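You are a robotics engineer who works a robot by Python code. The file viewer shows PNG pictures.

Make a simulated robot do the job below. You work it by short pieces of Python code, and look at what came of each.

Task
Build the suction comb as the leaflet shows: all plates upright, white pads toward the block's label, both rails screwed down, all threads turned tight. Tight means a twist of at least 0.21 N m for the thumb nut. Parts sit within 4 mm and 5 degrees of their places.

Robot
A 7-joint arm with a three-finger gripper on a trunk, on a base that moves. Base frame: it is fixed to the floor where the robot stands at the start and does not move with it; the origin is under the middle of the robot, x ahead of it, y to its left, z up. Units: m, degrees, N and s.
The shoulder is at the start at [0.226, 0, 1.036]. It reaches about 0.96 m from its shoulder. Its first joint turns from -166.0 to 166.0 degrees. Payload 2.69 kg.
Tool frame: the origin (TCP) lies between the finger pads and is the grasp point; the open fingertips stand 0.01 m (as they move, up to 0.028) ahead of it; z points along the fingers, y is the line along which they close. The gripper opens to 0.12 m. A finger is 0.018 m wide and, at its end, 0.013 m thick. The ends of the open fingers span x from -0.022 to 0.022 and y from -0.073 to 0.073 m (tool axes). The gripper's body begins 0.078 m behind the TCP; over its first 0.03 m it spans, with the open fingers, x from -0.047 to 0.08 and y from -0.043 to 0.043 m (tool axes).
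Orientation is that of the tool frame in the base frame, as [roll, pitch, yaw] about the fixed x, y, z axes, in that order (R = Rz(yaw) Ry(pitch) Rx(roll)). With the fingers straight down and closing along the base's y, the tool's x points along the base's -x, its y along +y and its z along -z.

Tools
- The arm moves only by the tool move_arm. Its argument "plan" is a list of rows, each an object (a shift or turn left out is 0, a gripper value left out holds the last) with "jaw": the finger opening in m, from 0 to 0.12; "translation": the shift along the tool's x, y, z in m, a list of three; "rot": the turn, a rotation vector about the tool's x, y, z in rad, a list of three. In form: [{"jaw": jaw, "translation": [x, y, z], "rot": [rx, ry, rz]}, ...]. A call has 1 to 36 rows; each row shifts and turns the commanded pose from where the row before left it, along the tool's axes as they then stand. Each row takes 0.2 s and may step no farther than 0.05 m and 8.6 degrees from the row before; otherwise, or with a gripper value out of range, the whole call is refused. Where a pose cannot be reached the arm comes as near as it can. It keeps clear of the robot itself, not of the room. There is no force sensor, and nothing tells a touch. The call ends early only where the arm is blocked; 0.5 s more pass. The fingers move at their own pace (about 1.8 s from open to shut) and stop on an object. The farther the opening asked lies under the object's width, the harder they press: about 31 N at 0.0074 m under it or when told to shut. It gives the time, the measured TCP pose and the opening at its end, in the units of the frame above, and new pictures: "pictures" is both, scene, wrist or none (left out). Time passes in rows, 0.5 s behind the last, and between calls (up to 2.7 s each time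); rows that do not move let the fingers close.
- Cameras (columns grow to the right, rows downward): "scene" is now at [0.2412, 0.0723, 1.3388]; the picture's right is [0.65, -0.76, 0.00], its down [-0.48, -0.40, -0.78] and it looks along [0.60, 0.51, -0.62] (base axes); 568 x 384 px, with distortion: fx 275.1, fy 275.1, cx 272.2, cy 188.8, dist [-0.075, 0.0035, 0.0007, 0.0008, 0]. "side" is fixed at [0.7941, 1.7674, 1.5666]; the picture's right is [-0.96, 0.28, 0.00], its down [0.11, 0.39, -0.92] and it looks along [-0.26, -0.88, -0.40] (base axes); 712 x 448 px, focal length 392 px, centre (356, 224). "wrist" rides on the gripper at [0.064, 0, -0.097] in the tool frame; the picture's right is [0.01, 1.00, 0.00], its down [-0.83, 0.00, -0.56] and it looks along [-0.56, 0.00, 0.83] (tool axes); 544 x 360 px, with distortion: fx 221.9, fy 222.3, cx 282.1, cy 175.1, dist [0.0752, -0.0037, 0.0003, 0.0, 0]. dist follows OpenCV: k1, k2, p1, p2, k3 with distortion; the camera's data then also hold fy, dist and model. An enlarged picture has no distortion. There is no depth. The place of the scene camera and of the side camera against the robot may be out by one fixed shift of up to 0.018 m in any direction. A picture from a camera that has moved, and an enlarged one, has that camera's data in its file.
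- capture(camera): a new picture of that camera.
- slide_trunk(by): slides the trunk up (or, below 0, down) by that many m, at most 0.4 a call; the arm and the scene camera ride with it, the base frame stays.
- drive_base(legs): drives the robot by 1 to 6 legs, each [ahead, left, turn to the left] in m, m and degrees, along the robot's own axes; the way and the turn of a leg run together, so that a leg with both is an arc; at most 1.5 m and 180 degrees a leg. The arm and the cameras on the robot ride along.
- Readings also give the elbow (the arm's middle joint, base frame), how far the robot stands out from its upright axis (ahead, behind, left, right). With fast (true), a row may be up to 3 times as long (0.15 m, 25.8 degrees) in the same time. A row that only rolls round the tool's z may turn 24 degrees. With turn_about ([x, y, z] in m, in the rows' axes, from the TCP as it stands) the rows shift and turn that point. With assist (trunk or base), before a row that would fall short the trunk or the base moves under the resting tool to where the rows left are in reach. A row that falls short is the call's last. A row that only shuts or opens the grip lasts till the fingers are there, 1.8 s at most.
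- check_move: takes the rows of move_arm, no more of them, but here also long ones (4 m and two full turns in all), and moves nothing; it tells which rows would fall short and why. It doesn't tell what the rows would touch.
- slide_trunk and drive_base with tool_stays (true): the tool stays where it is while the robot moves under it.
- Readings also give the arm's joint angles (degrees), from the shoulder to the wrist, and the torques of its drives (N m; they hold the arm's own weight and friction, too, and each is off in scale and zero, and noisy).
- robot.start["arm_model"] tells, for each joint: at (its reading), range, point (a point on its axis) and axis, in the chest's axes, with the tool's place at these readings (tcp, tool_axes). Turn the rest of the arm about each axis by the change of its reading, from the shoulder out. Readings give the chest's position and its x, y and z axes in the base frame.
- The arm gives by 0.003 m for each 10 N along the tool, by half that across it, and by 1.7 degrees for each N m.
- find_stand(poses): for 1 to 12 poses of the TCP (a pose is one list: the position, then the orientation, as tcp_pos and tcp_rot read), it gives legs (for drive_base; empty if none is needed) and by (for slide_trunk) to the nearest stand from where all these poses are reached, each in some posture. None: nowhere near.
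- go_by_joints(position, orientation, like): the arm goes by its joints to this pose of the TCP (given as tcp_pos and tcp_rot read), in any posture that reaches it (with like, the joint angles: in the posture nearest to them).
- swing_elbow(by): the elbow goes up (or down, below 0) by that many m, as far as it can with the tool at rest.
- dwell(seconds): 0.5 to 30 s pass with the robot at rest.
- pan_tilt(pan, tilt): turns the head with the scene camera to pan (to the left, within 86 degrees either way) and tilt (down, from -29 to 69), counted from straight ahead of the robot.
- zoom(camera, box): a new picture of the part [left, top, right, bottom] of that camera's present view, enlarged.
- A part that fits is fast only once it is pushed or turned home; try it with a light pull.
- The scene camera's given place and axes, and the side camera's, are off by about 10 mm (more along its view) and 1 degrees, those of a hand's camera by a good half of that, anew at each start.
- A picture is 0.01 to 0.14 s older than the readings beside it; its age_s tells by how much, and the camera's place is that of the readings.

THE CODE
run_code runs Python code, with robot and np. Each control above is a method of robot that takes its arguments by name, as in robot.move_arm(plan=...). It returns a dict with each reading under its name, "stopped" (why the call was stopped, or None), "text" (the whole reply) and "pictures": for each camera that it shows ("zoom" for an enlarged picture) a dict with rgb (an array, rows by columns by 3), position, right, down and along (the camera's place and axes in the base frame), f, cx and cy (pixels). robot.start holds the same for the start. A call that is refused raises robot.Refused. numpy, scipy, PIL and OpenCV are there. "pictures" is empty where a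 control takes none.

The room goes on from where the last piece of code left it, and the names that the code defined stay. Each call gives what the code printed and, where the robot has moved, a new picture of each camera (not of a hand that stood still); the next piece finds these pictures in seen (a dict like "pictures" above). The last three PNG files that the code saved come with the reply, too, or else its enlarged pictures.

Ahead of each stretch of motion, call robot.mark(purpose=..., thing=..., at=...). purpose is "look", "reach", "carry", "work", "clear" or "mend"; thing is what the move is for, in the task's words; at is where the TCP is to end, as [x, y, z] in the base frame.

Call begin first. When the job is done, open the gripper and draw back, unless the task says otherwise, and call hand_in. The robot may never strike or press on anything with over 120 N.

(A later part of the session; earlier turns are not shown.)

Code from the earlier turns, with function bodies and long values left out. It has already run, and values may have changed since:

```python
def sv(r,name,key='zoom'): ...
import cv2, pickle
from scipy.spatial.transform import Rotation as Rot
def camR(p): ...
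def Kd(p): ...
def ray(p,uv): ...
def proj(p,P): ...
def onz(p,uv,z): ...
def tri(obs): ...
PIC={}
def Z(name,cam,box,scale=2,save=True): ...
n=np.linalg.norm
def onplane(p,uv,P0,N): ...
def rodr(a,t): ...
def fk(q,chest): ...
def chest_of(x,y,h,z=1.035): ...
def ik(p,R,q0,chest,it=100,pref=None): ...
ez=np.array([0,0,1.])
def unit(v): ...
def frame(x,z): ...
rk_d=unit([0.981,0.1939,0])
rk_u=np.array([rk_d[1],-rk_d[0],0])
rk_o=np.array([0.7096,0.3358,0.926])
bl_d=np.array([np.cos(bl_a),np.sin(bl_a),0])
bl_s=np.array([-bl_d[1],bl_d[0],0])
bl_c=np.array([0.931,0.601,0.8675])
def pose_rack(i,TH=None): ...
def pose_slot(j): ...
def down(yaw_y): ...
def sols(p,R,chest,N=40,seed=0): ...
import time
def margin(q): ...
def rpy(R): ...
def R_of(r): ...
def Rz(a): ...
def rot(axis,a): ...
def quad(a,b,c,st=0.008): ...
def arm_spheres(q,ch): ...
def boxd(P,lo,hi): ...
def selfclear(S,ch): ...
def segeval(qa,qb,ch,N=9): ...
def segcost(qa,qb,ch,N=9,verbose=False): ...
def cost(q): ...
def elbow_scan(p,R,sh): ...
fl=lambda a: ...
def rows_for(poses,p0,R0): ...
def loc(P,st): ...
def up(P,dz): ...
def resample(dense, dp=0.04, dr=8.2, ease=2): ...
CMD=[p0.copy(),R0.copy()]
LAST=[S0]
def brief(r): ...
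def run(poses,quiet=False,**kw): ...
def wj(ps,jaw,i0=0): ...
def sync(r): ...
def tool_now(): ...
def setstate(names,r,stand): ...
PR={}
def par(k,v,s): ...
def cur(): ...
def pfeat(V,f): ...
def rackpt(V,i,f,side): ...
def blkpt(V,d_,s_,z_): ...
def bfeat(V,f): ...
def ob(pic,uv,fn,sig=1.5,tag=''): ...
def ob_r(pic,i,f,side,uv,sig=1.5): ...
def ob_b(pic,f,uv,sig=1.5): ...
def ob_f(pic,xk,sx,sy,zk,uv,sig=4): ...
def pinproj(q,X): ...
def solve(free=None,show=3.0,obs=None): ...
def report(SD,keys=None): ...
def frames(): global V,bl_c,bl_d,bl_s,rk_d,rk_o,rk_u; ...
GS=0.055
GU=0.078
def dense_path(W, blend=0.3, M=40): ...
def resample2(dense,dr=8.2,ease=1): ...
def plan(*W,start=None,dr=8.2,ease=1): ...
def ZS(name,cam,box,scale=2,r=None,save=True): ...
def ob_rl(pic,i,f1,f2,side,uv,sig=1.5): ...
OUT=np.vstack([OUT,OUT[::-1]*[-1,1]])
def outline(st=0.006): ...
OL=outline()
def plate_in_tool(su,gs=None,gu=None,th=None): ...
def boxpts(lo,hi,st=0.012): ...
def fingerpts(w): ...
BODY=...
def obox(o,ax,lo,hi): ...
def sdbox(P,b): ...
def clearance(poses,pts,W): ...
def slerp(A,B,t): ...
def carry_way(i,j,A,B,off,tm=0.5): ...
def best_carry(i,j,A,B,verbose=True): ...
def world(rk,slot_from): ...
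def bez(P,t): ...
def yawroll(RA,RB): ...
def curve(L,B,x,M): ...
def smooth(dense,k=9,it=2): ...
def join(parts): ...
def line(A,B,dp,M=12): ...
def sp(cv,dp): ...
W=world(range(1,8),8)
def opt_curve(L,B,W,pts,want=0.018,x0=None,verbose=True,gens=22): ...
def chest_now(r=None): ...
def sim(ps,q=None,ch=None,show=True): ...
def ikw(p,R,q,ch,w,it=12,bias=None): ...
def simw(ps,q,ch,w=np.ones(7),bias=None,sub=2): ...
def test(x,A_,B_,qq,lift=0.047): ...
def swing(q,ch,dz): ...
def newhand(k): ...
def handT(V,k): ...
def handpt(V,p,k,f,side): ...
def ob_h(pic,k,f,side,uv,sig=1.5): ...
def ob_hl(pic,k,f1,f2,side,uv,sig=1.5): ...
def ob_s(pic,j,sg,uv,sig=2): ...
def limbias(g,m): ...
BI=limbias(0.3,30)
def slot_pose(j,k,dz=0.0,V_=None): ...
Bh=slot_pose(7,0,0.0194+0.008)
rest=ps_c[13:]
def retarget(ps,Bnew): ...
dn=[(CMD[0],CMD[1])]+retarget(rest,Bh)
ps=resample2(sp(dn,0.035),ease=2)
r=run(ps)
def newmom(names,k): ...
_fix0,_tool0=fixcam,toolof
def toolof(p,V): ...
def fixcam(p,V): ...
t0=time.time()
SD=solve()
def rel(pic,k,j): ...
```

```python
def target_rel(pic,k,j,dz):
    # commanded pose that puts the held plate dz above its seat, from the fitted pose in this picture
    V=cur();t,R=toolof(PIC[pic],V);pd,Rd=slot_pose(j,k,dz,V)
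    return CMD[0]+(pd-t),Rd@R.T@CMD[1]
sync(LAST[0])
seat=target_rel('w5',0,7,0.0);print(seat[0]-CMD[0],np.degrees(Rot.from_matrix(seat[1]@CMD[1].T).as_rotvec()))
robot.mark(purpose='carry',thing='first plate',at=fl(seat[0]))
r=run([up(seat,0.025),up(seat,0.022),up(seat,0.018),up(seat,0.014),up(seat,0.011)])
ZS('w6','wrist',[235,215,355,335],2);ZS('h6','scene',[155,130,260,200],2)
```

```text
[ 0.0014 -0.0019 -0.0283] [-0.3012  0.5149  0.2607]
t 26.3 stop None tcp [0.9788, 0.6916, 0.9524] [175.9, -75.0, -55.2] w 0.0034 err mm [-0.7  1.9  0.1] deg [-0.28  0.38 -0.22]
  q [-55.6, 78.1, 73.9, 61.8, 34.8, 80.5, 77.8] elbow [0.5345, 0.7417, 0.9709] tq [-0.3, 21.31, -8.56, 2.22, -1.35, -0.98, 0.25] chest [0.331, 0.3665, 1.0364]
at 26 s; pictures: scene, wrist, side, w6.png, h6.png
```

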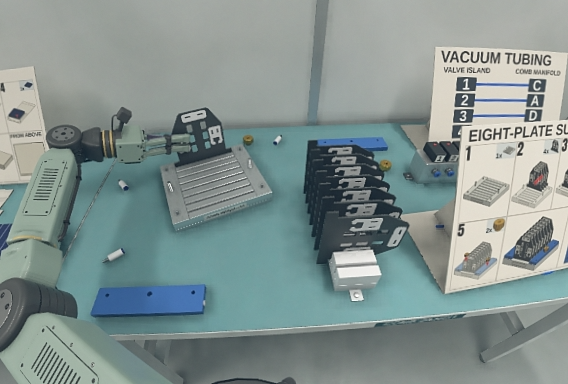

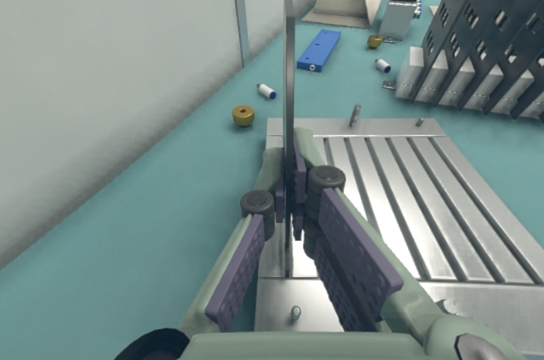

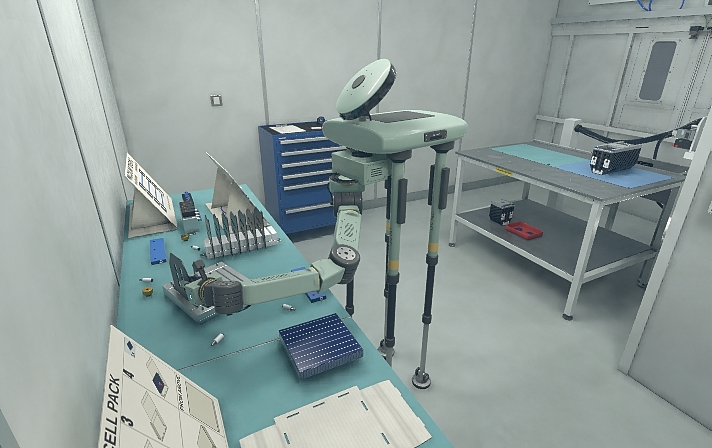

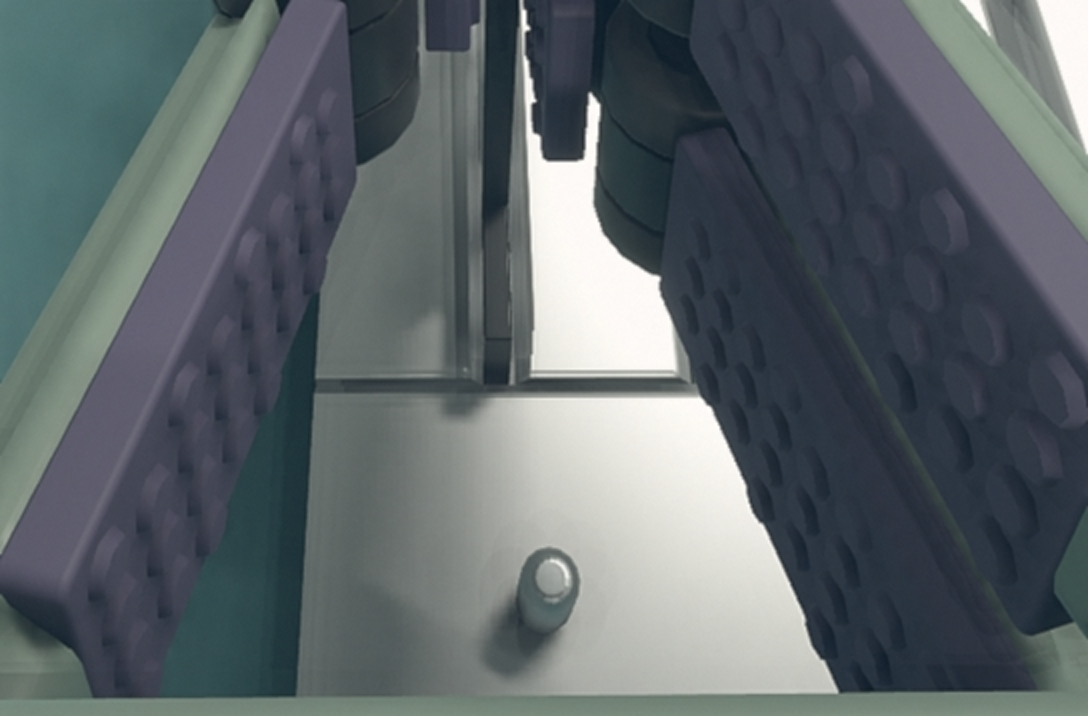

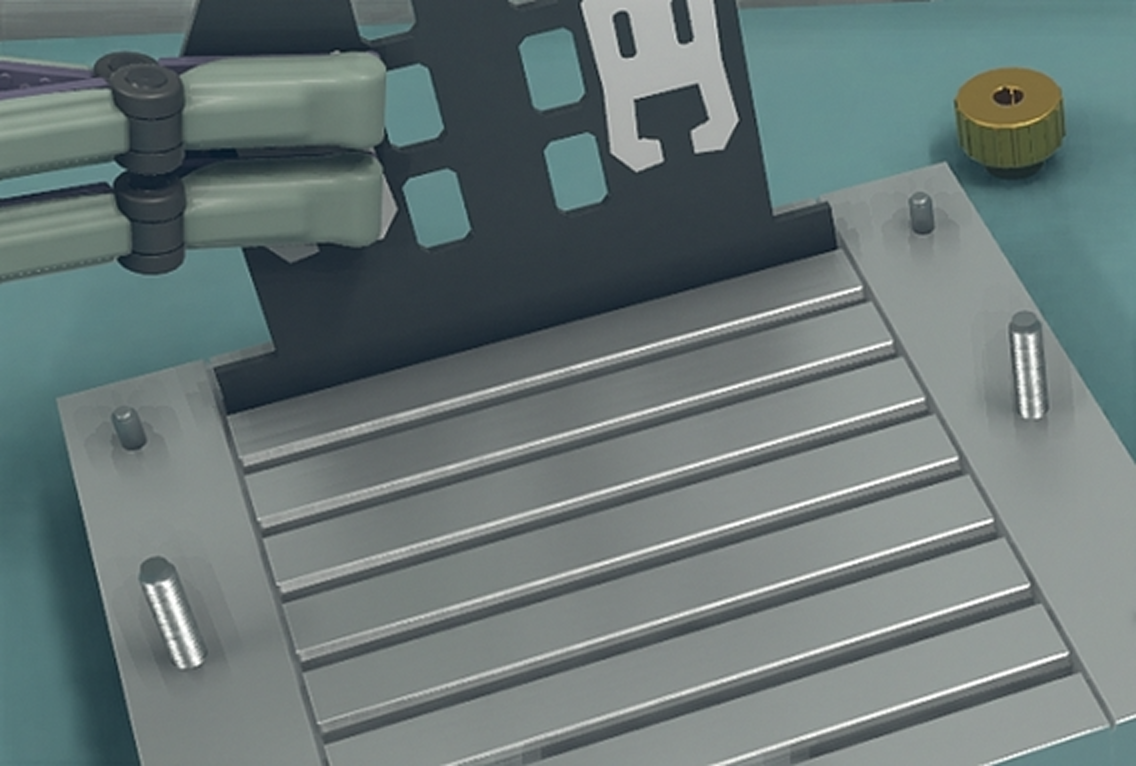

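```python
seat=(seat[0]-bl_d*0.0005,seat[1])
robot.mark(purpose='work',thing='first plate',at=fl(seat[0]))
r=run([up(seat,0.007),up(seat,0.003),up(seat,0.0),up(seat,-0.0012)])
ZS('w7','wrist',[235,215,355,335],2);ZS('h7','scene',[155,130,260,200],2)
```

```text
t 27.3 stop None tcp [0.9787, 0.6905, 0.9412] [177.7, -75.1, -56.7] w 0.0034 err mm [-0.4  1.1  1.1] deg [-0.1  -0.07  0.02]
  q [-56.0, 77.1, 74.2, 62.4, 35.5, 80.0, 78.7] elbow [0.5309, 0.7404, 0.9643] tq [-0.61, 20.08, -6.81, 3.21, -0.92, -0.19, 0.06] chest [0.331, 0.3665, 1.0365]
at 27 s; pictures: scene, wrist, side, w7.png, h7.png
```

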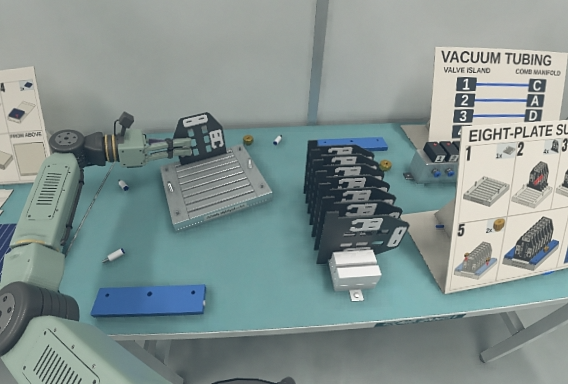

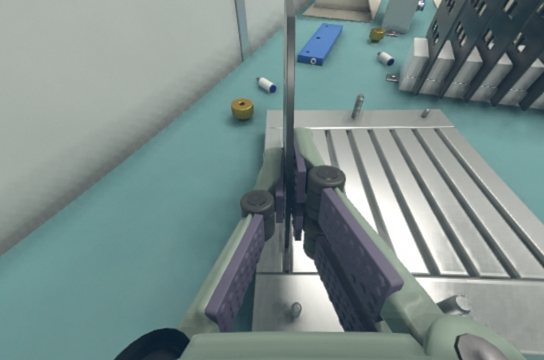

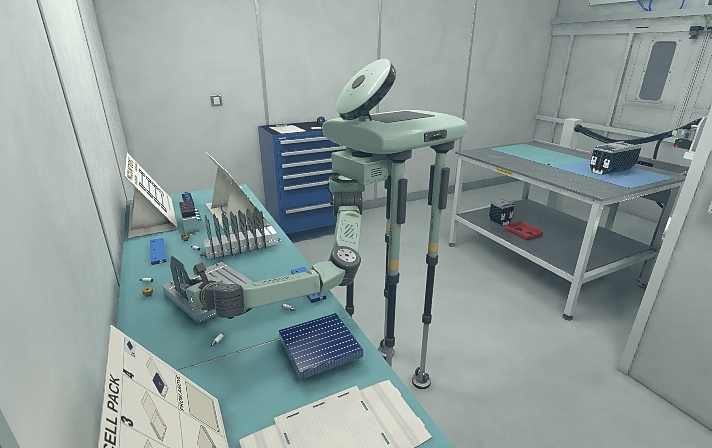

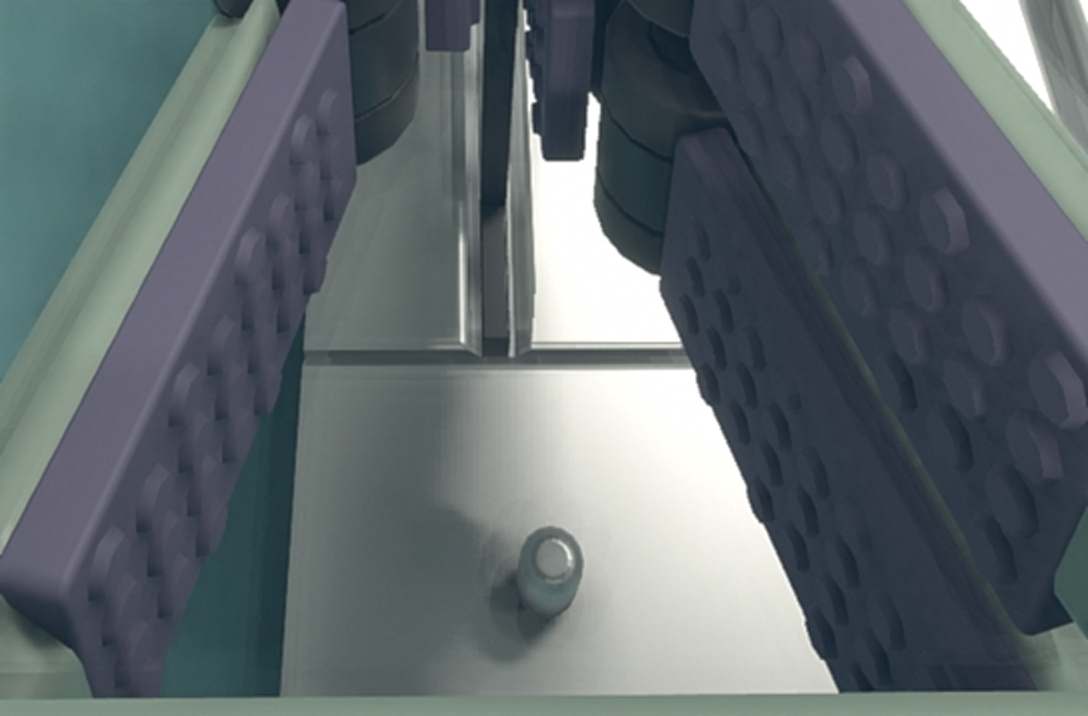

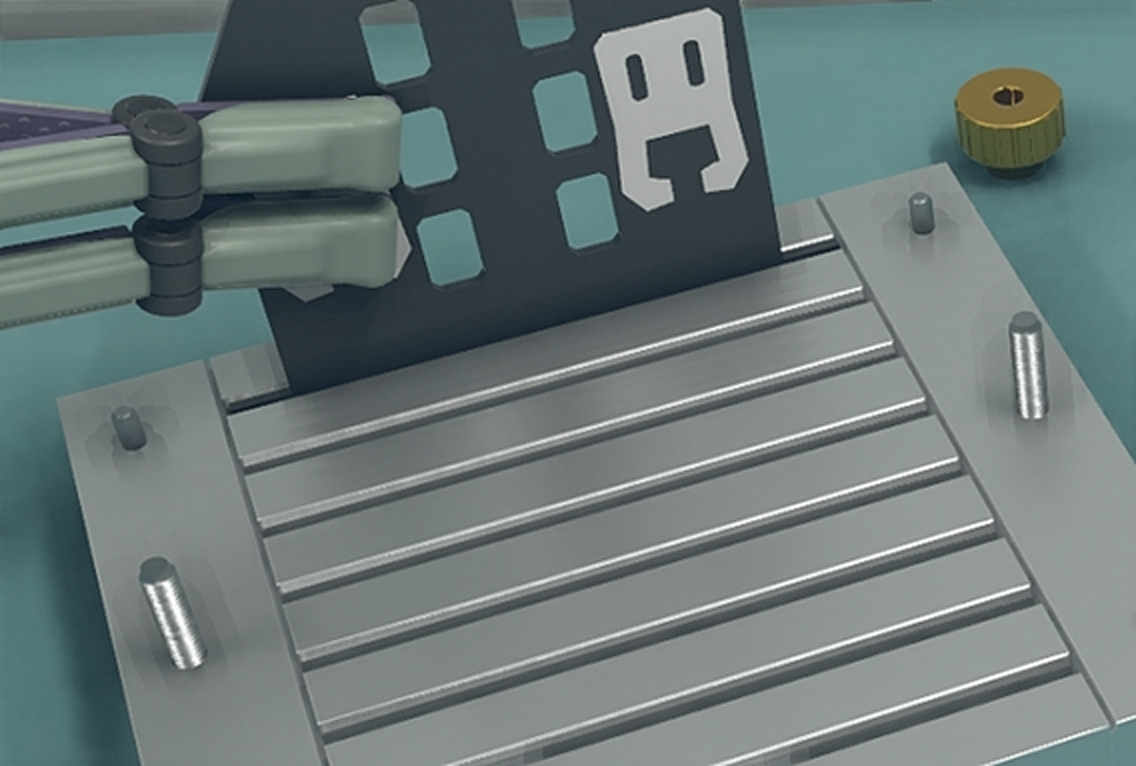

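```python
def blend(r,g=0.5,zfix=True):
    e=np.array(r['tcp_pos'])-CMD[0]
    if not zfix:e[2]=0
    CMD[0]=CMD[0]+g*e;CMD[1]=Rot.from_rotvec(g*Rot.from_matrix(R_of(r)@CMD[1].T).as_rotvec()).as_matrix()@CMD[1]
def plan_return(j,i,rk,x0=None):
    A_=(CMD[0].copy(),CMD[1].copy());L_=(A_[0]+bl_s*0.043+ez*0.028,A_[1]);G=pose_rack(i);H=up(G,0.052);W_=world(rk,j)
    hp_=np.vstack([fingerpts(0.016)[::3],BODY[::12]])
    x=opt_curve(L_,H,W_,hp_,want=0.02,x0=x0 if x0 is not None else np.array([-.02,.03,.06,0,0,.03,0,0,0,0]),gens=14)
    ps=resample2(line(A_,L_,0.02)+sp(curve(L_,H,x,60),0.04)+line(H,G,0.016),ease=2)
    hp_=np.vstack([fingerpts(0.016),BODY])
    print(len(ps),'mid',clearance(ps[5:-5],hp_,W_),'\n end',clearance(ps[-5:],hp_,world([k for k in rk if k!=i],j)))
    Q=simw(ps,np.array(LAST[0]['joint angles']),chest_now(),bias=BI);print('elbow z',np.array([fk(q,chest_now())[2][3][2] for q in Q[::2]]).round(2),Q[-1].round())
    return ps,x
blend(LAST[0],0.8,False)
ps,xr=plan_return(7,7,list(range(1,8)))
for P in ps:print(P[0].round(3),rpy(P[1]).round(0))
print(robot.check_move(plan=rows_for(ps,*CMD))['text'])
```

```text
curve 0.468 [-0.083 -0.096  0.024  0.001 -0.048  0.092 -0.01   0.011 -0.001 -0.029]
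21 mid {'rtabs': (0.0219, 10), 'rplates': (0.0243, 10), 'bpl2': (0.0373, 0), 'bpl3': (0.0377, 0)} 
 end {'rplates': (0.0052, 4), 'rtabs': (0.0306, 4), 'rack': (0.0523, 4), 'leaf': (0.0913, 4)}
elbow z [0.97 0.98 0.99 1.04 1.11 1.17 1.2  1.21 1.21 1.19 1.19] [ -6. 115.  90.  84.  72. 106.  24.]
[0.976 0.695 0.944] [178. -75. -57.]
[0.97  0.704 0.951] [178. -75. -57.]
[0.962 0.719 0.962] [178. -75. -57.]
[0.952 0.713 0.971] [178. -73. -57.]
[0.94  0.676 0.98 ] [178. -69. -59.]
[0.93  0.639 0.989] [179. -64. -60.]
[0.923 0.602 1.   ] [179. -59. -62.]
[0.918 0.565 1.012] [179. -52. -63.]
[0.916 0.528 1.025] [179. -45. -65.]
[0.917 0.491 1.038] [180. -37. -66.]
[0.92  0.458 1.049] [180. -29. -68.]
[0.925 0.428 1.058] [180. -21. -70.]
[0.93  0.399 1.063] [180. -14. -71.]
[0.936 0.372 1.065] [180.  -6. -73.]
[0.941 0.346 1.062] [180.   2. -75.]
[0.944 0.319 1.053] [180.  10. -78.]
[0.944 0.3   1.037] [-180.   15.  -80.]
[0.944 0.3   1.021] [-180.   15.  -80.]
[0.944 0.3   1.005] [-180.   15.  -80.]
[0.944 0.3   0.995] [-180.   15.  -80.]
[0.944 0.3   0.989] [-180.   15.  -80.]
every row is in reach
at 27 s; pictures: scene, wrist, side
```

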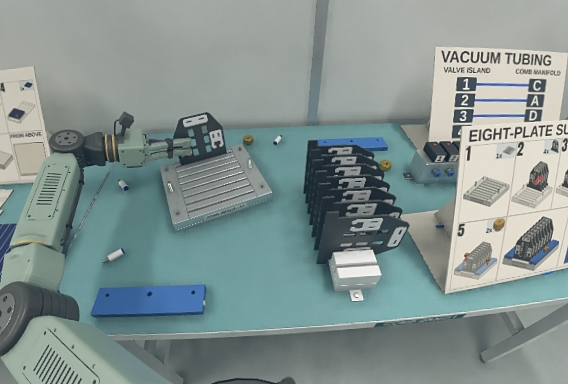

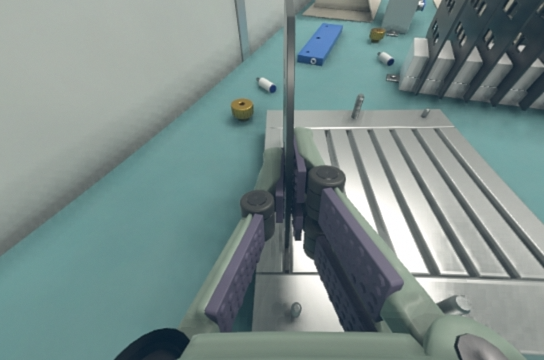

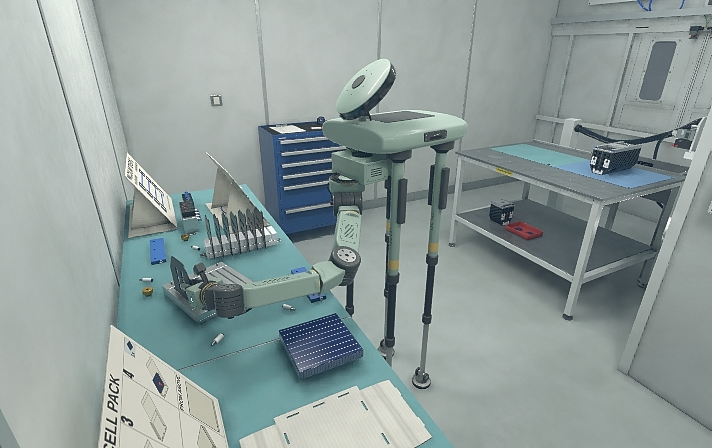

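```python
from scipy.ndimage import distance_transform_edt,map_coordinates
_g=np.zeros((900,900),np.uint8);cv2.fillPoly(_g,[np.round((OUT+[0.225,0.15])*2000).astype(np.int32)],1)
_sd=(distance_transform_edt(1-_g)-distance_transform_edt(_g))/2000
def sdplates(P,o,ax,ds):
    Q=(P-o)@np.array(ax).T  # s,u,t
    a=map_coordinates(_sd,[(Q[:,1]+0.15)*2000,(Q[:,0]+0.225)*2000],order=0,mode='nearest')
    b=np.min(np.abs(Q[:,2:3]-np.array(ds)[None,:]),axis=1)-0.0015
    return np.hypot(np.maximum(a,0),np.maximum(b,0))+np.minimum(np.maximum(a,b),0)
_sdbox0=sdbox
def sdbox(P,b): return b(P) if callable(b) else _sdbox0(P,b)
_world0=world
def world(rk,slot_from):
    o=_world0([],8)
    if len(rk): o['rplates']=lambda P:sdplates(P,rk_o,[ez,rk_u,rk_d],[.032*i for i in rk])
    if slot_from<8: o['bplates']=lambda P:sdplates(P,bl_c-ez*0.0195,[bl_s,ez,bl_d],[.024*(j-3.5) for j in range(slot_from,8)])
    return o
def lagged(ps,start=None,sub=4,tau=0.12):
    prev=start or CMD;p_,R_=prev[0].copy(),prev[1].copy();out=[];al=1-np.exp(-0.2/sub/tau)
    for P in list(ps)+[ps[-1]]*2:
        for t in np.arange(1,sub+1)/sub:
            tp=prev[0]*(1-t)+P[0]*t;tR=slerp(prev[1],P[1],t);p_=p_+al*(tp-p_);R_=slerp(R_,tR,al);out.append((p_,R_))
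        prev=P
    return out
def plan_return(j,i,rk):
    A_=(CMD[0].copy(),CMD[1].copy());G=pose_rack(i);H=up(G,0.062);W_=world(rk,j)
    P1=(A_[0]+bl_s*0.022+ez*0.112,A_[1],0.028,0.04)
    dd=unit((H[0]-P1[0])*[1,1,0])
    P2=(A_[0]+dd*0.07+ez*0.135,slerp(A_[1],G[1],0.22),0.04,0.04)
    ps=plan(P1,P2,(H[0],H[1],0.04,0.018),(G[0],G[1],0.014),ease=2)
    lg=lagged(ps);k=4*6
    print(len(ps),'start',clearance(lg[:k],np.vstack([fingerpts(0.009),BODY]),W_),'\n mid',clearance(lg[k:-32],np.vstack([fingerpts(0.016),BODY]),W_),'\n end',clearance(lg[-32:],np.vstack([fingerpts(0.016),BODY]),W_))
    Q=simw(ps,np.array(LAST[0]['joint angles']),chest_now(),bias=BI);print('elbow z',np.array([fk(q,chest_now())[2][3][2] for q in Q[::2]]).round(2),Q[-1].round())
    return ps
ps=plan_return(7,7,list(range(1,8)))
for P in ps:print(P[0].round(3),rpy(P[1]).round(0))
print(robot.check_move(plan=rows_for(ps,*CMD))['text'])
```

```text
21 start {'bplates': (0.0022, 9), 'block': (0.0302, 0), 'pin11': (0.0353, 0), 'cells': (0.0457, 0)} 
 mid {'rplates': (0.016, 35), 'bplates': (0.0276, 0), 'rack': (0.1212, 35), 'stud-1': (0.1229, 17)} 
 end {'rplates': (0.0059, 9), 'rack': (0.0524, 31), 'leaf': (0.0913, 27), 'table': (0.1054, 31)}
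elbow z [0.97 0.99 1.03 1.09 1.14 1.18 1.2  1.21 1.2  1.19 1.19] [ -6. 115.  90.  84.  72. 106.  24.]
[0.978 0.692 0.949] [178. -75. -57.]
[0.976 0.695 0.967] [178. -75. -57.]
[0.973 0.699 0.994] [178. -75. -57.]
[0.971 0.703 1.021] [178. -75. -57.]
[0.969 0.693 1.05 ] [-180.  -72.  -60.]
[0.971 0.66  1.065] [-177.  -64.  -64.]
[0.973 0.625 1.071] [-176.  -56.  -66.]
[0.972 0.589 1.073] [-175.  -48.  -68.]
[0.968 0.553 1.07 ] [-175.  -40.  -70.]
[0.965 0.517 1.067] [-175.  -33.  -71.]
[0.961 0.481 1.065] [-176.  -25.  -73.]
[0.958 0.445 1.062] [-176.  -17.  -74.]
[0.954 0.409 1.059] [-177.   -9.  -75.]
[0.951 0.373 1.057] [-178.   -1.  -77.]
[0.947 0.337 1.054] [-179.    7.  -78.]
[0.944 0.305 1.047] [-180.   14.  -80.]
[0.944 0.3   1.031] [-180.   15.  -80.]
[0.944 0.3   1.017] [-180.   15.  -80.]
[0.944 0.3   1.003] [-180.   15.  -80.]
[0.944 0.3   0.994] [-180.   15.  -80.]
[0.944 0.3   0.989] [-180.   15.  -80.]
every row is in reach
at 27 s; pictures: scene, wrist, side
```

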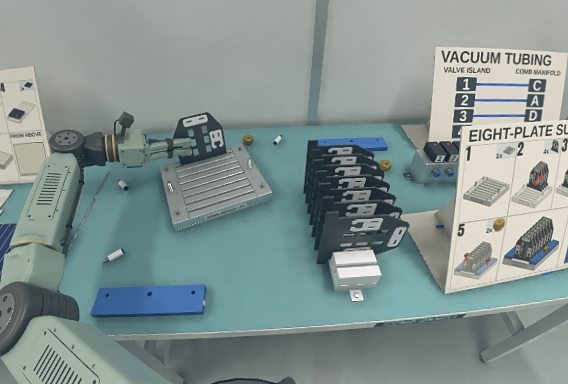

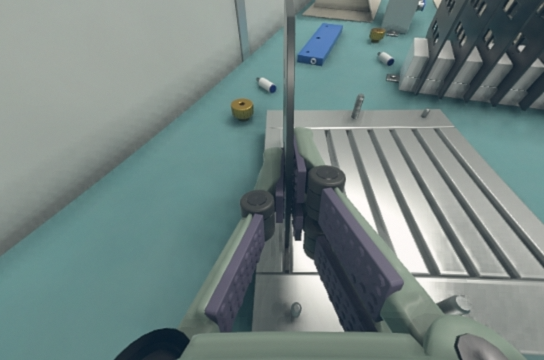

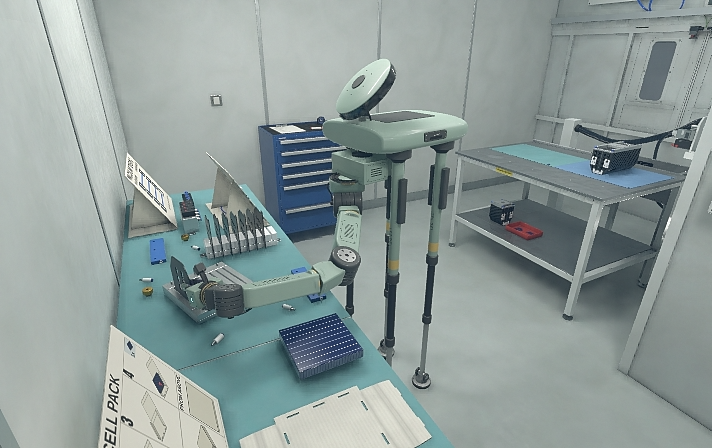

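```python
def release_and_go(ps,name,nxt):
    robot.mark(purpose='clear',thing=name,at=fl(ps[4][0]))
    r=run([(CMD[0],CMD[1],0.0095)],quiet=True)
    robot.mark(purpose='reach',thing=nxt,at=fl(ps[-1][0]))
    return run([(P[0],P[1],0.0095 if k<6 else 0.016) for k,P in enumerate(ps)])
r=release_and_go(ps,'first plate','second plate')
ZS('w8','wrist',[180,60,400,260],2.5);ZS('h8','scene',[285,110,425,220],2)
```

```text
t 32.6 stop None tcp [0.9433, 0.2995, 0.9875] [179.7, 15.0, -79.7] w 0.016 err mm [-0.2 -0.5 -1.9] deg [-0.05  0.29  0.26]
  q [-5.4, 116.1, 92.2, 83.2, 69.8, 104.9, 24.6] elbow [0.7306, 0.5206, 1.1917] tq [-0.48, 17.98, -7.87, -2.94, 0.19, 0.42, 0.05] chest [0.3302, 0.3683, 1.0352]
at 33 s; pictures: scene, wrist, side, w8.png, h8.png
```

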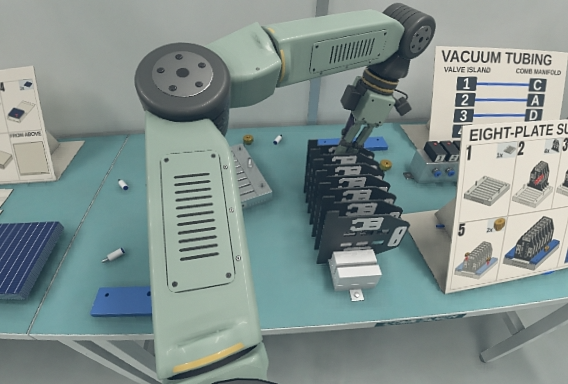

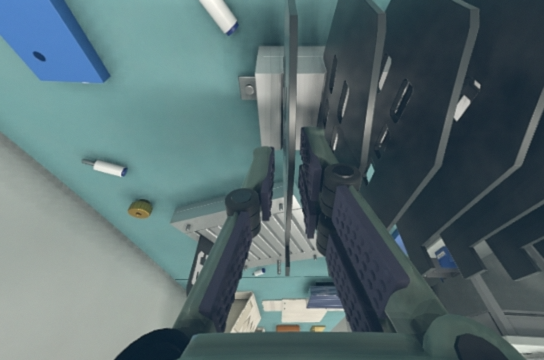

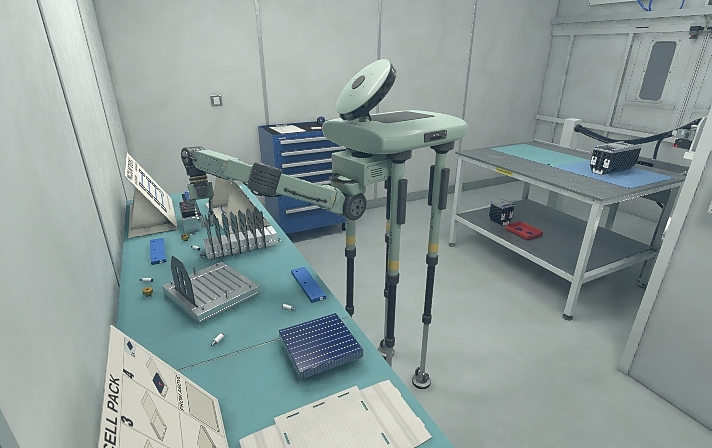

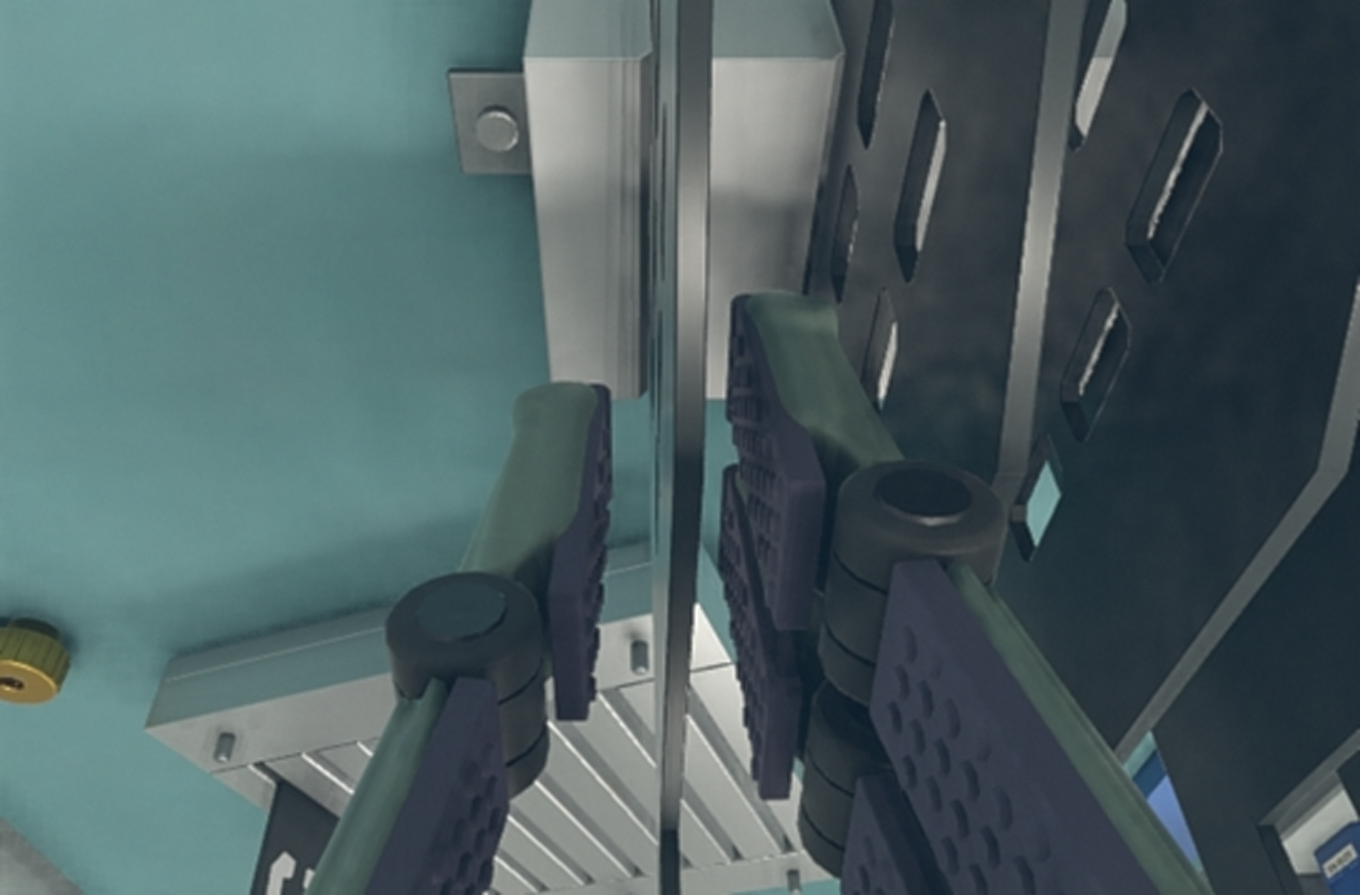

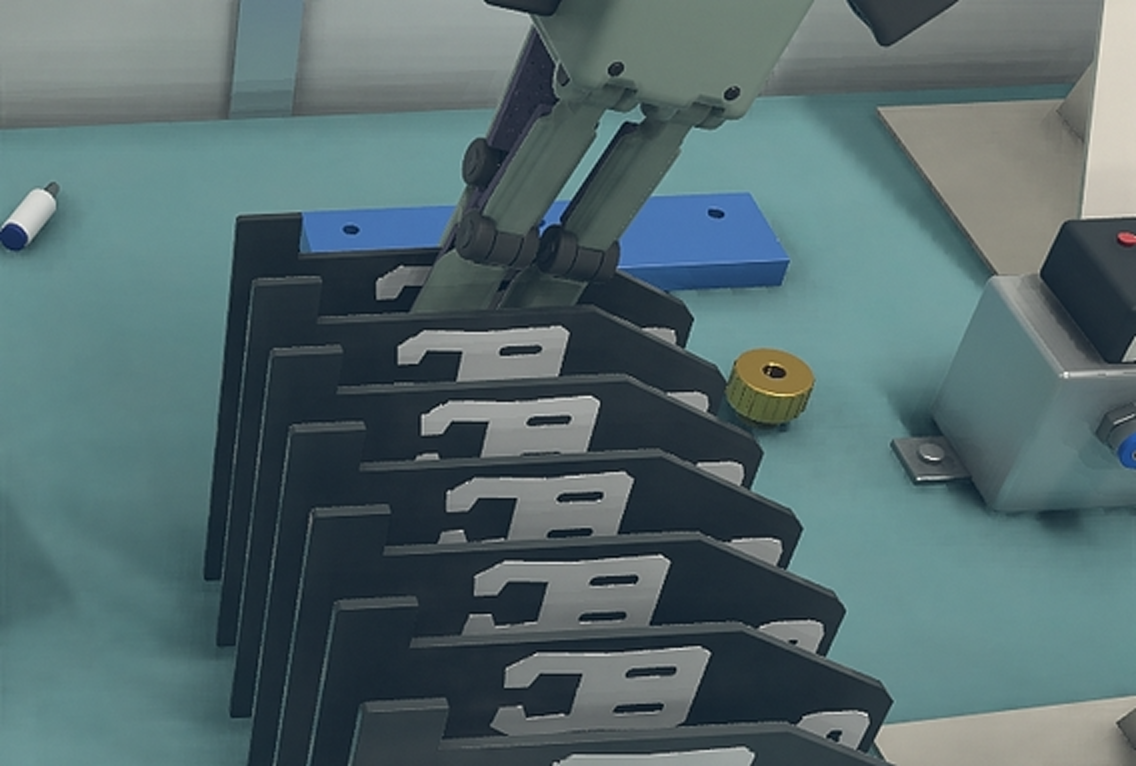

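```python
newhand(1);PR['hand1'][0][:]=PR['hand1'][1][:]=PR['hand0'][0]+[0.0005,0,0.0018,0,0,0]
railA_box=obox([0.632,0.637,0.851],[rk_d,rk_u,ez],[-.03,-.11,0],[.03,.11,.014])
def armclear(Q,ch):
    W_={k:v for k,v in world([],8).items() if k in('table','cells')};W_['railA']=railA_box;m=(9,)
    for i,q in enumerate(Q):
        S=arm_spheres(q,ch)[0][2:14]
        for k,b in W_.items():
            d=(sdbox(S[:,:3],b)-S[:,3]).min()
            if d<m[0]:m=(round(d,3),k,i)
    return m
def plan_carry(k,rk,j,x0=None,A_=None):
    A_=A_ or (CMD[0].copy(),CMD[1].copy());L_=up(A_,0.047);B_=slot_pose(j,k,0.0195+0.008);W_=world(rk,j+1)
    o,M=handT(cur(),k);pp_=np.c_[OL,0*OL[:,0]]@M.T+o
    x=opt_curve(L_,B_,W_,np.vstack([pp_[::2]]),x0=x0,gens=18)
    ps=resample2(line(A_,L_,0.018)+sp(curve(L_,B_,x,60),0.036),ease=2);lg=lagged(ps,A_)
    print(len(ps),'plate',clearance(lg[20:-14],pp_,W_),'\n end',clearance(lg[-14:],pp_,W_),'\n hand',clearance(lg,np.vstack([BODY,fingerpts(0.003)]),W_))
    return ps,x
A1=(CMD[0]-rk_d*0.0012,CMD[1].copy())
ps,xc=plan_carry(1,list(range(1,7)),6,A_=A1)
def elbow_plan(ps,q=None):
    ch=chest_now();q=np.array(LAST[0]['joint angles']) if q is None else q;tail=[up(ps[-1],-0.028)]
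    Q=simw(ps+tail,q,ch,bias=BI);zs=np.array([fk(q,ch)[2][3][2] for q in Q]);print('no swing',zs.round(2),armclear(Q,ch))
    for k in range(len(ps)//2,len(ps)):
        Q2=simw(ps[k+1:]+tail,swing(Q[k],ch,0.15),ch,bias=BI);print(k,zs[k].round(3),armclear(Q[:k+1],ch)[0],'->',fk(Q2[-1],ch)[2][3].round(2),armclear(Q2,ch)[0])
elbow_plan(ps)
for P in ps:print(P[0].round(3),rpy(P[1]).round(0))
```

```text
curve 0.403 [ 0.018  0.004  0.035  0.027 -0.027  0.065  0.001  0.063  0.008  0.017]
18 plate {'rack': (0.0144, 0), 'stud-1': (0.0158, 36), 'block': (0.0218, 45), 'pin-11': (0.0349, 45)} 
 end {'block': (0.008, 13), 'bplates': (0.0221, 13), 'pin-11': (0.0242, 4), 'pin11': (0.0261, 13)} 
 hand {'bplates': (0.0062, 70), 'rplates': (0.0108, 0), 'rack': (0.0528, 0), 'stud1': (0.0569, 79)}
no swing [1.19 1.2  1.2  1.2  1.19 1.18 1.16 1.13 1.11 1.08 1.05 1.01 0.98 0.95 0.93 0.92 0.92 0.92 0.9 ] (np.float64(-0.013), 'cells', 18)
9 1.078 0.139 -> [0.5  0.75 0.98] 0.04
10 1.047 0.108 -> [0.5  0.76 0.99] 0.045
11 1.014 0.08 -> [0.5  0.76 1.  ] 0.05
12 0.98 0.058 -> [0.5  0.76 1.01] 0.05
13 0.951 0.034 -> [0.5  0.76 1.02] 0.05
14 0.931 0.021 -> [0.5  0.76 1.03] 0.05
15 0.92 0.013 -> [0.5  0.76 1.04] 0.05
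16 0.917 0.004 -> [0.5  0.76 1.05] 0.05
17 0.916 0.001 -> [0.5  0.76 1.05] 0.05
[0.942 0.3   0.995] [-180.   15.  -80.]
[0.942 0.3   1.007] [-180.   15.  -80.]
[0.942 0.3   1.025] [-180.   15.  -80.]
[0.944 0.312 1.037] [180.  12. -79.]
[0.949 0.341 1.04 ] [180.   4. -77.]
[0.954 0.368 1.042] [180.  -4. -76.]
[0.957 0.393 1.043] [180. -12. -74.]
[0.961 0.417 1.044] [180. -20. -72.]
[0.963 0.44  1.043] [180. -28. -71.]
[0.965 0.464 1.042] [180. -36. -69.]
[0.967 0.49  1.038] [180. -44. -68.]
[0.968 0.517 1.033] [179. -51. -66.]
[0.968 0.549 1.025] [179. -59. -64.]
[0.967 0.583 1.014] [179. -66. -62.]
[0.965 0.616 1.001] [179. -71. -60.]
[0.962 0.648 0.985] [178. -74. -59.]
[0.959 0.668 0.974] [178. -75. -58.]
[0.958 0.679 0.968] [178. -75. -57.]
at 33 s; pictures: none, as the robot has not moved
```

```python
def pick_k(ps):
    ch=chest_now();q=np.array(LAST[0]['joint angles']);Q=simw(ps,q,ch,bias=BI)
    ks=[k for k in range(len(ps)-2) if armclear(Q[:k+1],ch)[0]>0.055]
    k=max(ks);Q2=simw(ps[k+1:]+[up(ps[-1],-0.028)],swing(Q[k],ch,0.15),ch,bias=BI)
    print('swing after row',k,fk(Q[k],ch)[2][3].round(2),'end',fk(Q2[-1],ch)[2][3].round(2),armclear(Q2,ch));return k
def grip_and_carry(A_,ps,name,j,k,by=0.15):
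    kk=pick_k(ps)
    robot.mark(purpose='reach',thing=name,at=fl(A_[0]))
    pre=[] if n(A_[0]-CMD[0])<0.0003 else [(A_[0],A_[1],0.016)]
    r=run(pre+[(A_[0],A_[1],0.0)],quiet=True);print('width',r['width'])
    assert 0.002<r['width']<0.0045
    robot.mark(purpose='carry',thing=name,at=fl(slot_pose(j,k)[0]))
    r=run(ps[:kk+1]);assert not r.get('bad')
    r=robot.swing_elbow(by=by);LAST[0]=r;brief(r)
    r=run(ps[kk+1:]);return r
def hover_pics(k,j):
    ZS('wa%d'%k,'wrist',[220,100,544,340],2.5);ZS('wb%d'%k,'wrist',[255,240,325,310],1.5);ZS('ha%d'%k,'scene',[155,140,280,230],2.5)
    newmom(['wa%d'%k,'wb%d'%k,'ha%d'%k],'h%d'%k)
r=grip_and_carry(A1,ps,'second plate',6,1);hover_pics(1,6)
```

```text
swing after row 12 [0.56 0.74 0.98] end [0.5  0.76 1.01] (np.float64(0.05), 'cells', 5)
width 0.0033
t 36.9 stop None tcp [0.9681, 0.5491, 1.0245] [178.8, -59.2, -63.2] w 0.0033 err mm [-0.2  0.3 -0.9] deg [0.09 0.3  0.32]
  q [-52.4, 80.8, 63.0, 86.4, 54.6, 78.7, 49.8] elbow [0.5528, 0.7387, 0.992] tq [0.05, 19.22, -9.4, 1.87, -1.26, -0.86, 0.11] chest [0.3302, 0.3682, 1.0353]
t 38.4 stop None tcp [0.9685, 0.549, 1.0248] [178.8, -59.2, -63.2] w 0.0033 err mm [ 0.2  0.2 -0.6] deg [0.09 0.3  0.32]
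  q [-58.1, 107.0, 92.2, 86.4, 17.4, 62.6, 72.8] elbow [0.5202, 0.7351, 1.1408] tq [0.24, 17.31, -9.78, -2.21, -1.52, -0.33, 0.12] chest [0.3303, 0.3668, 1.0363]
t 39.7 stop None tcp [0.9575, 0.6799, 0.9671] [178.1, -74.7, -57.2] w 0.0033 err mm [-0.4  1.2 -1.2] deg [ 0.19  0.17 -0.03]
  q [-61.8, 90.6, 91.5, 70.0, 14.5, 72.9, 86.0] elbow [0.5005, 0.7566, 1.0352] tq [0.01, 20.84, -9.73, 0.61, -1.75, -0.09, 0.03] chest [0.3304, 0.3664, 1.0337]
at 40 s; pictures: scene, wrist, side, wa1.png, wb1.png, ha1.png
```

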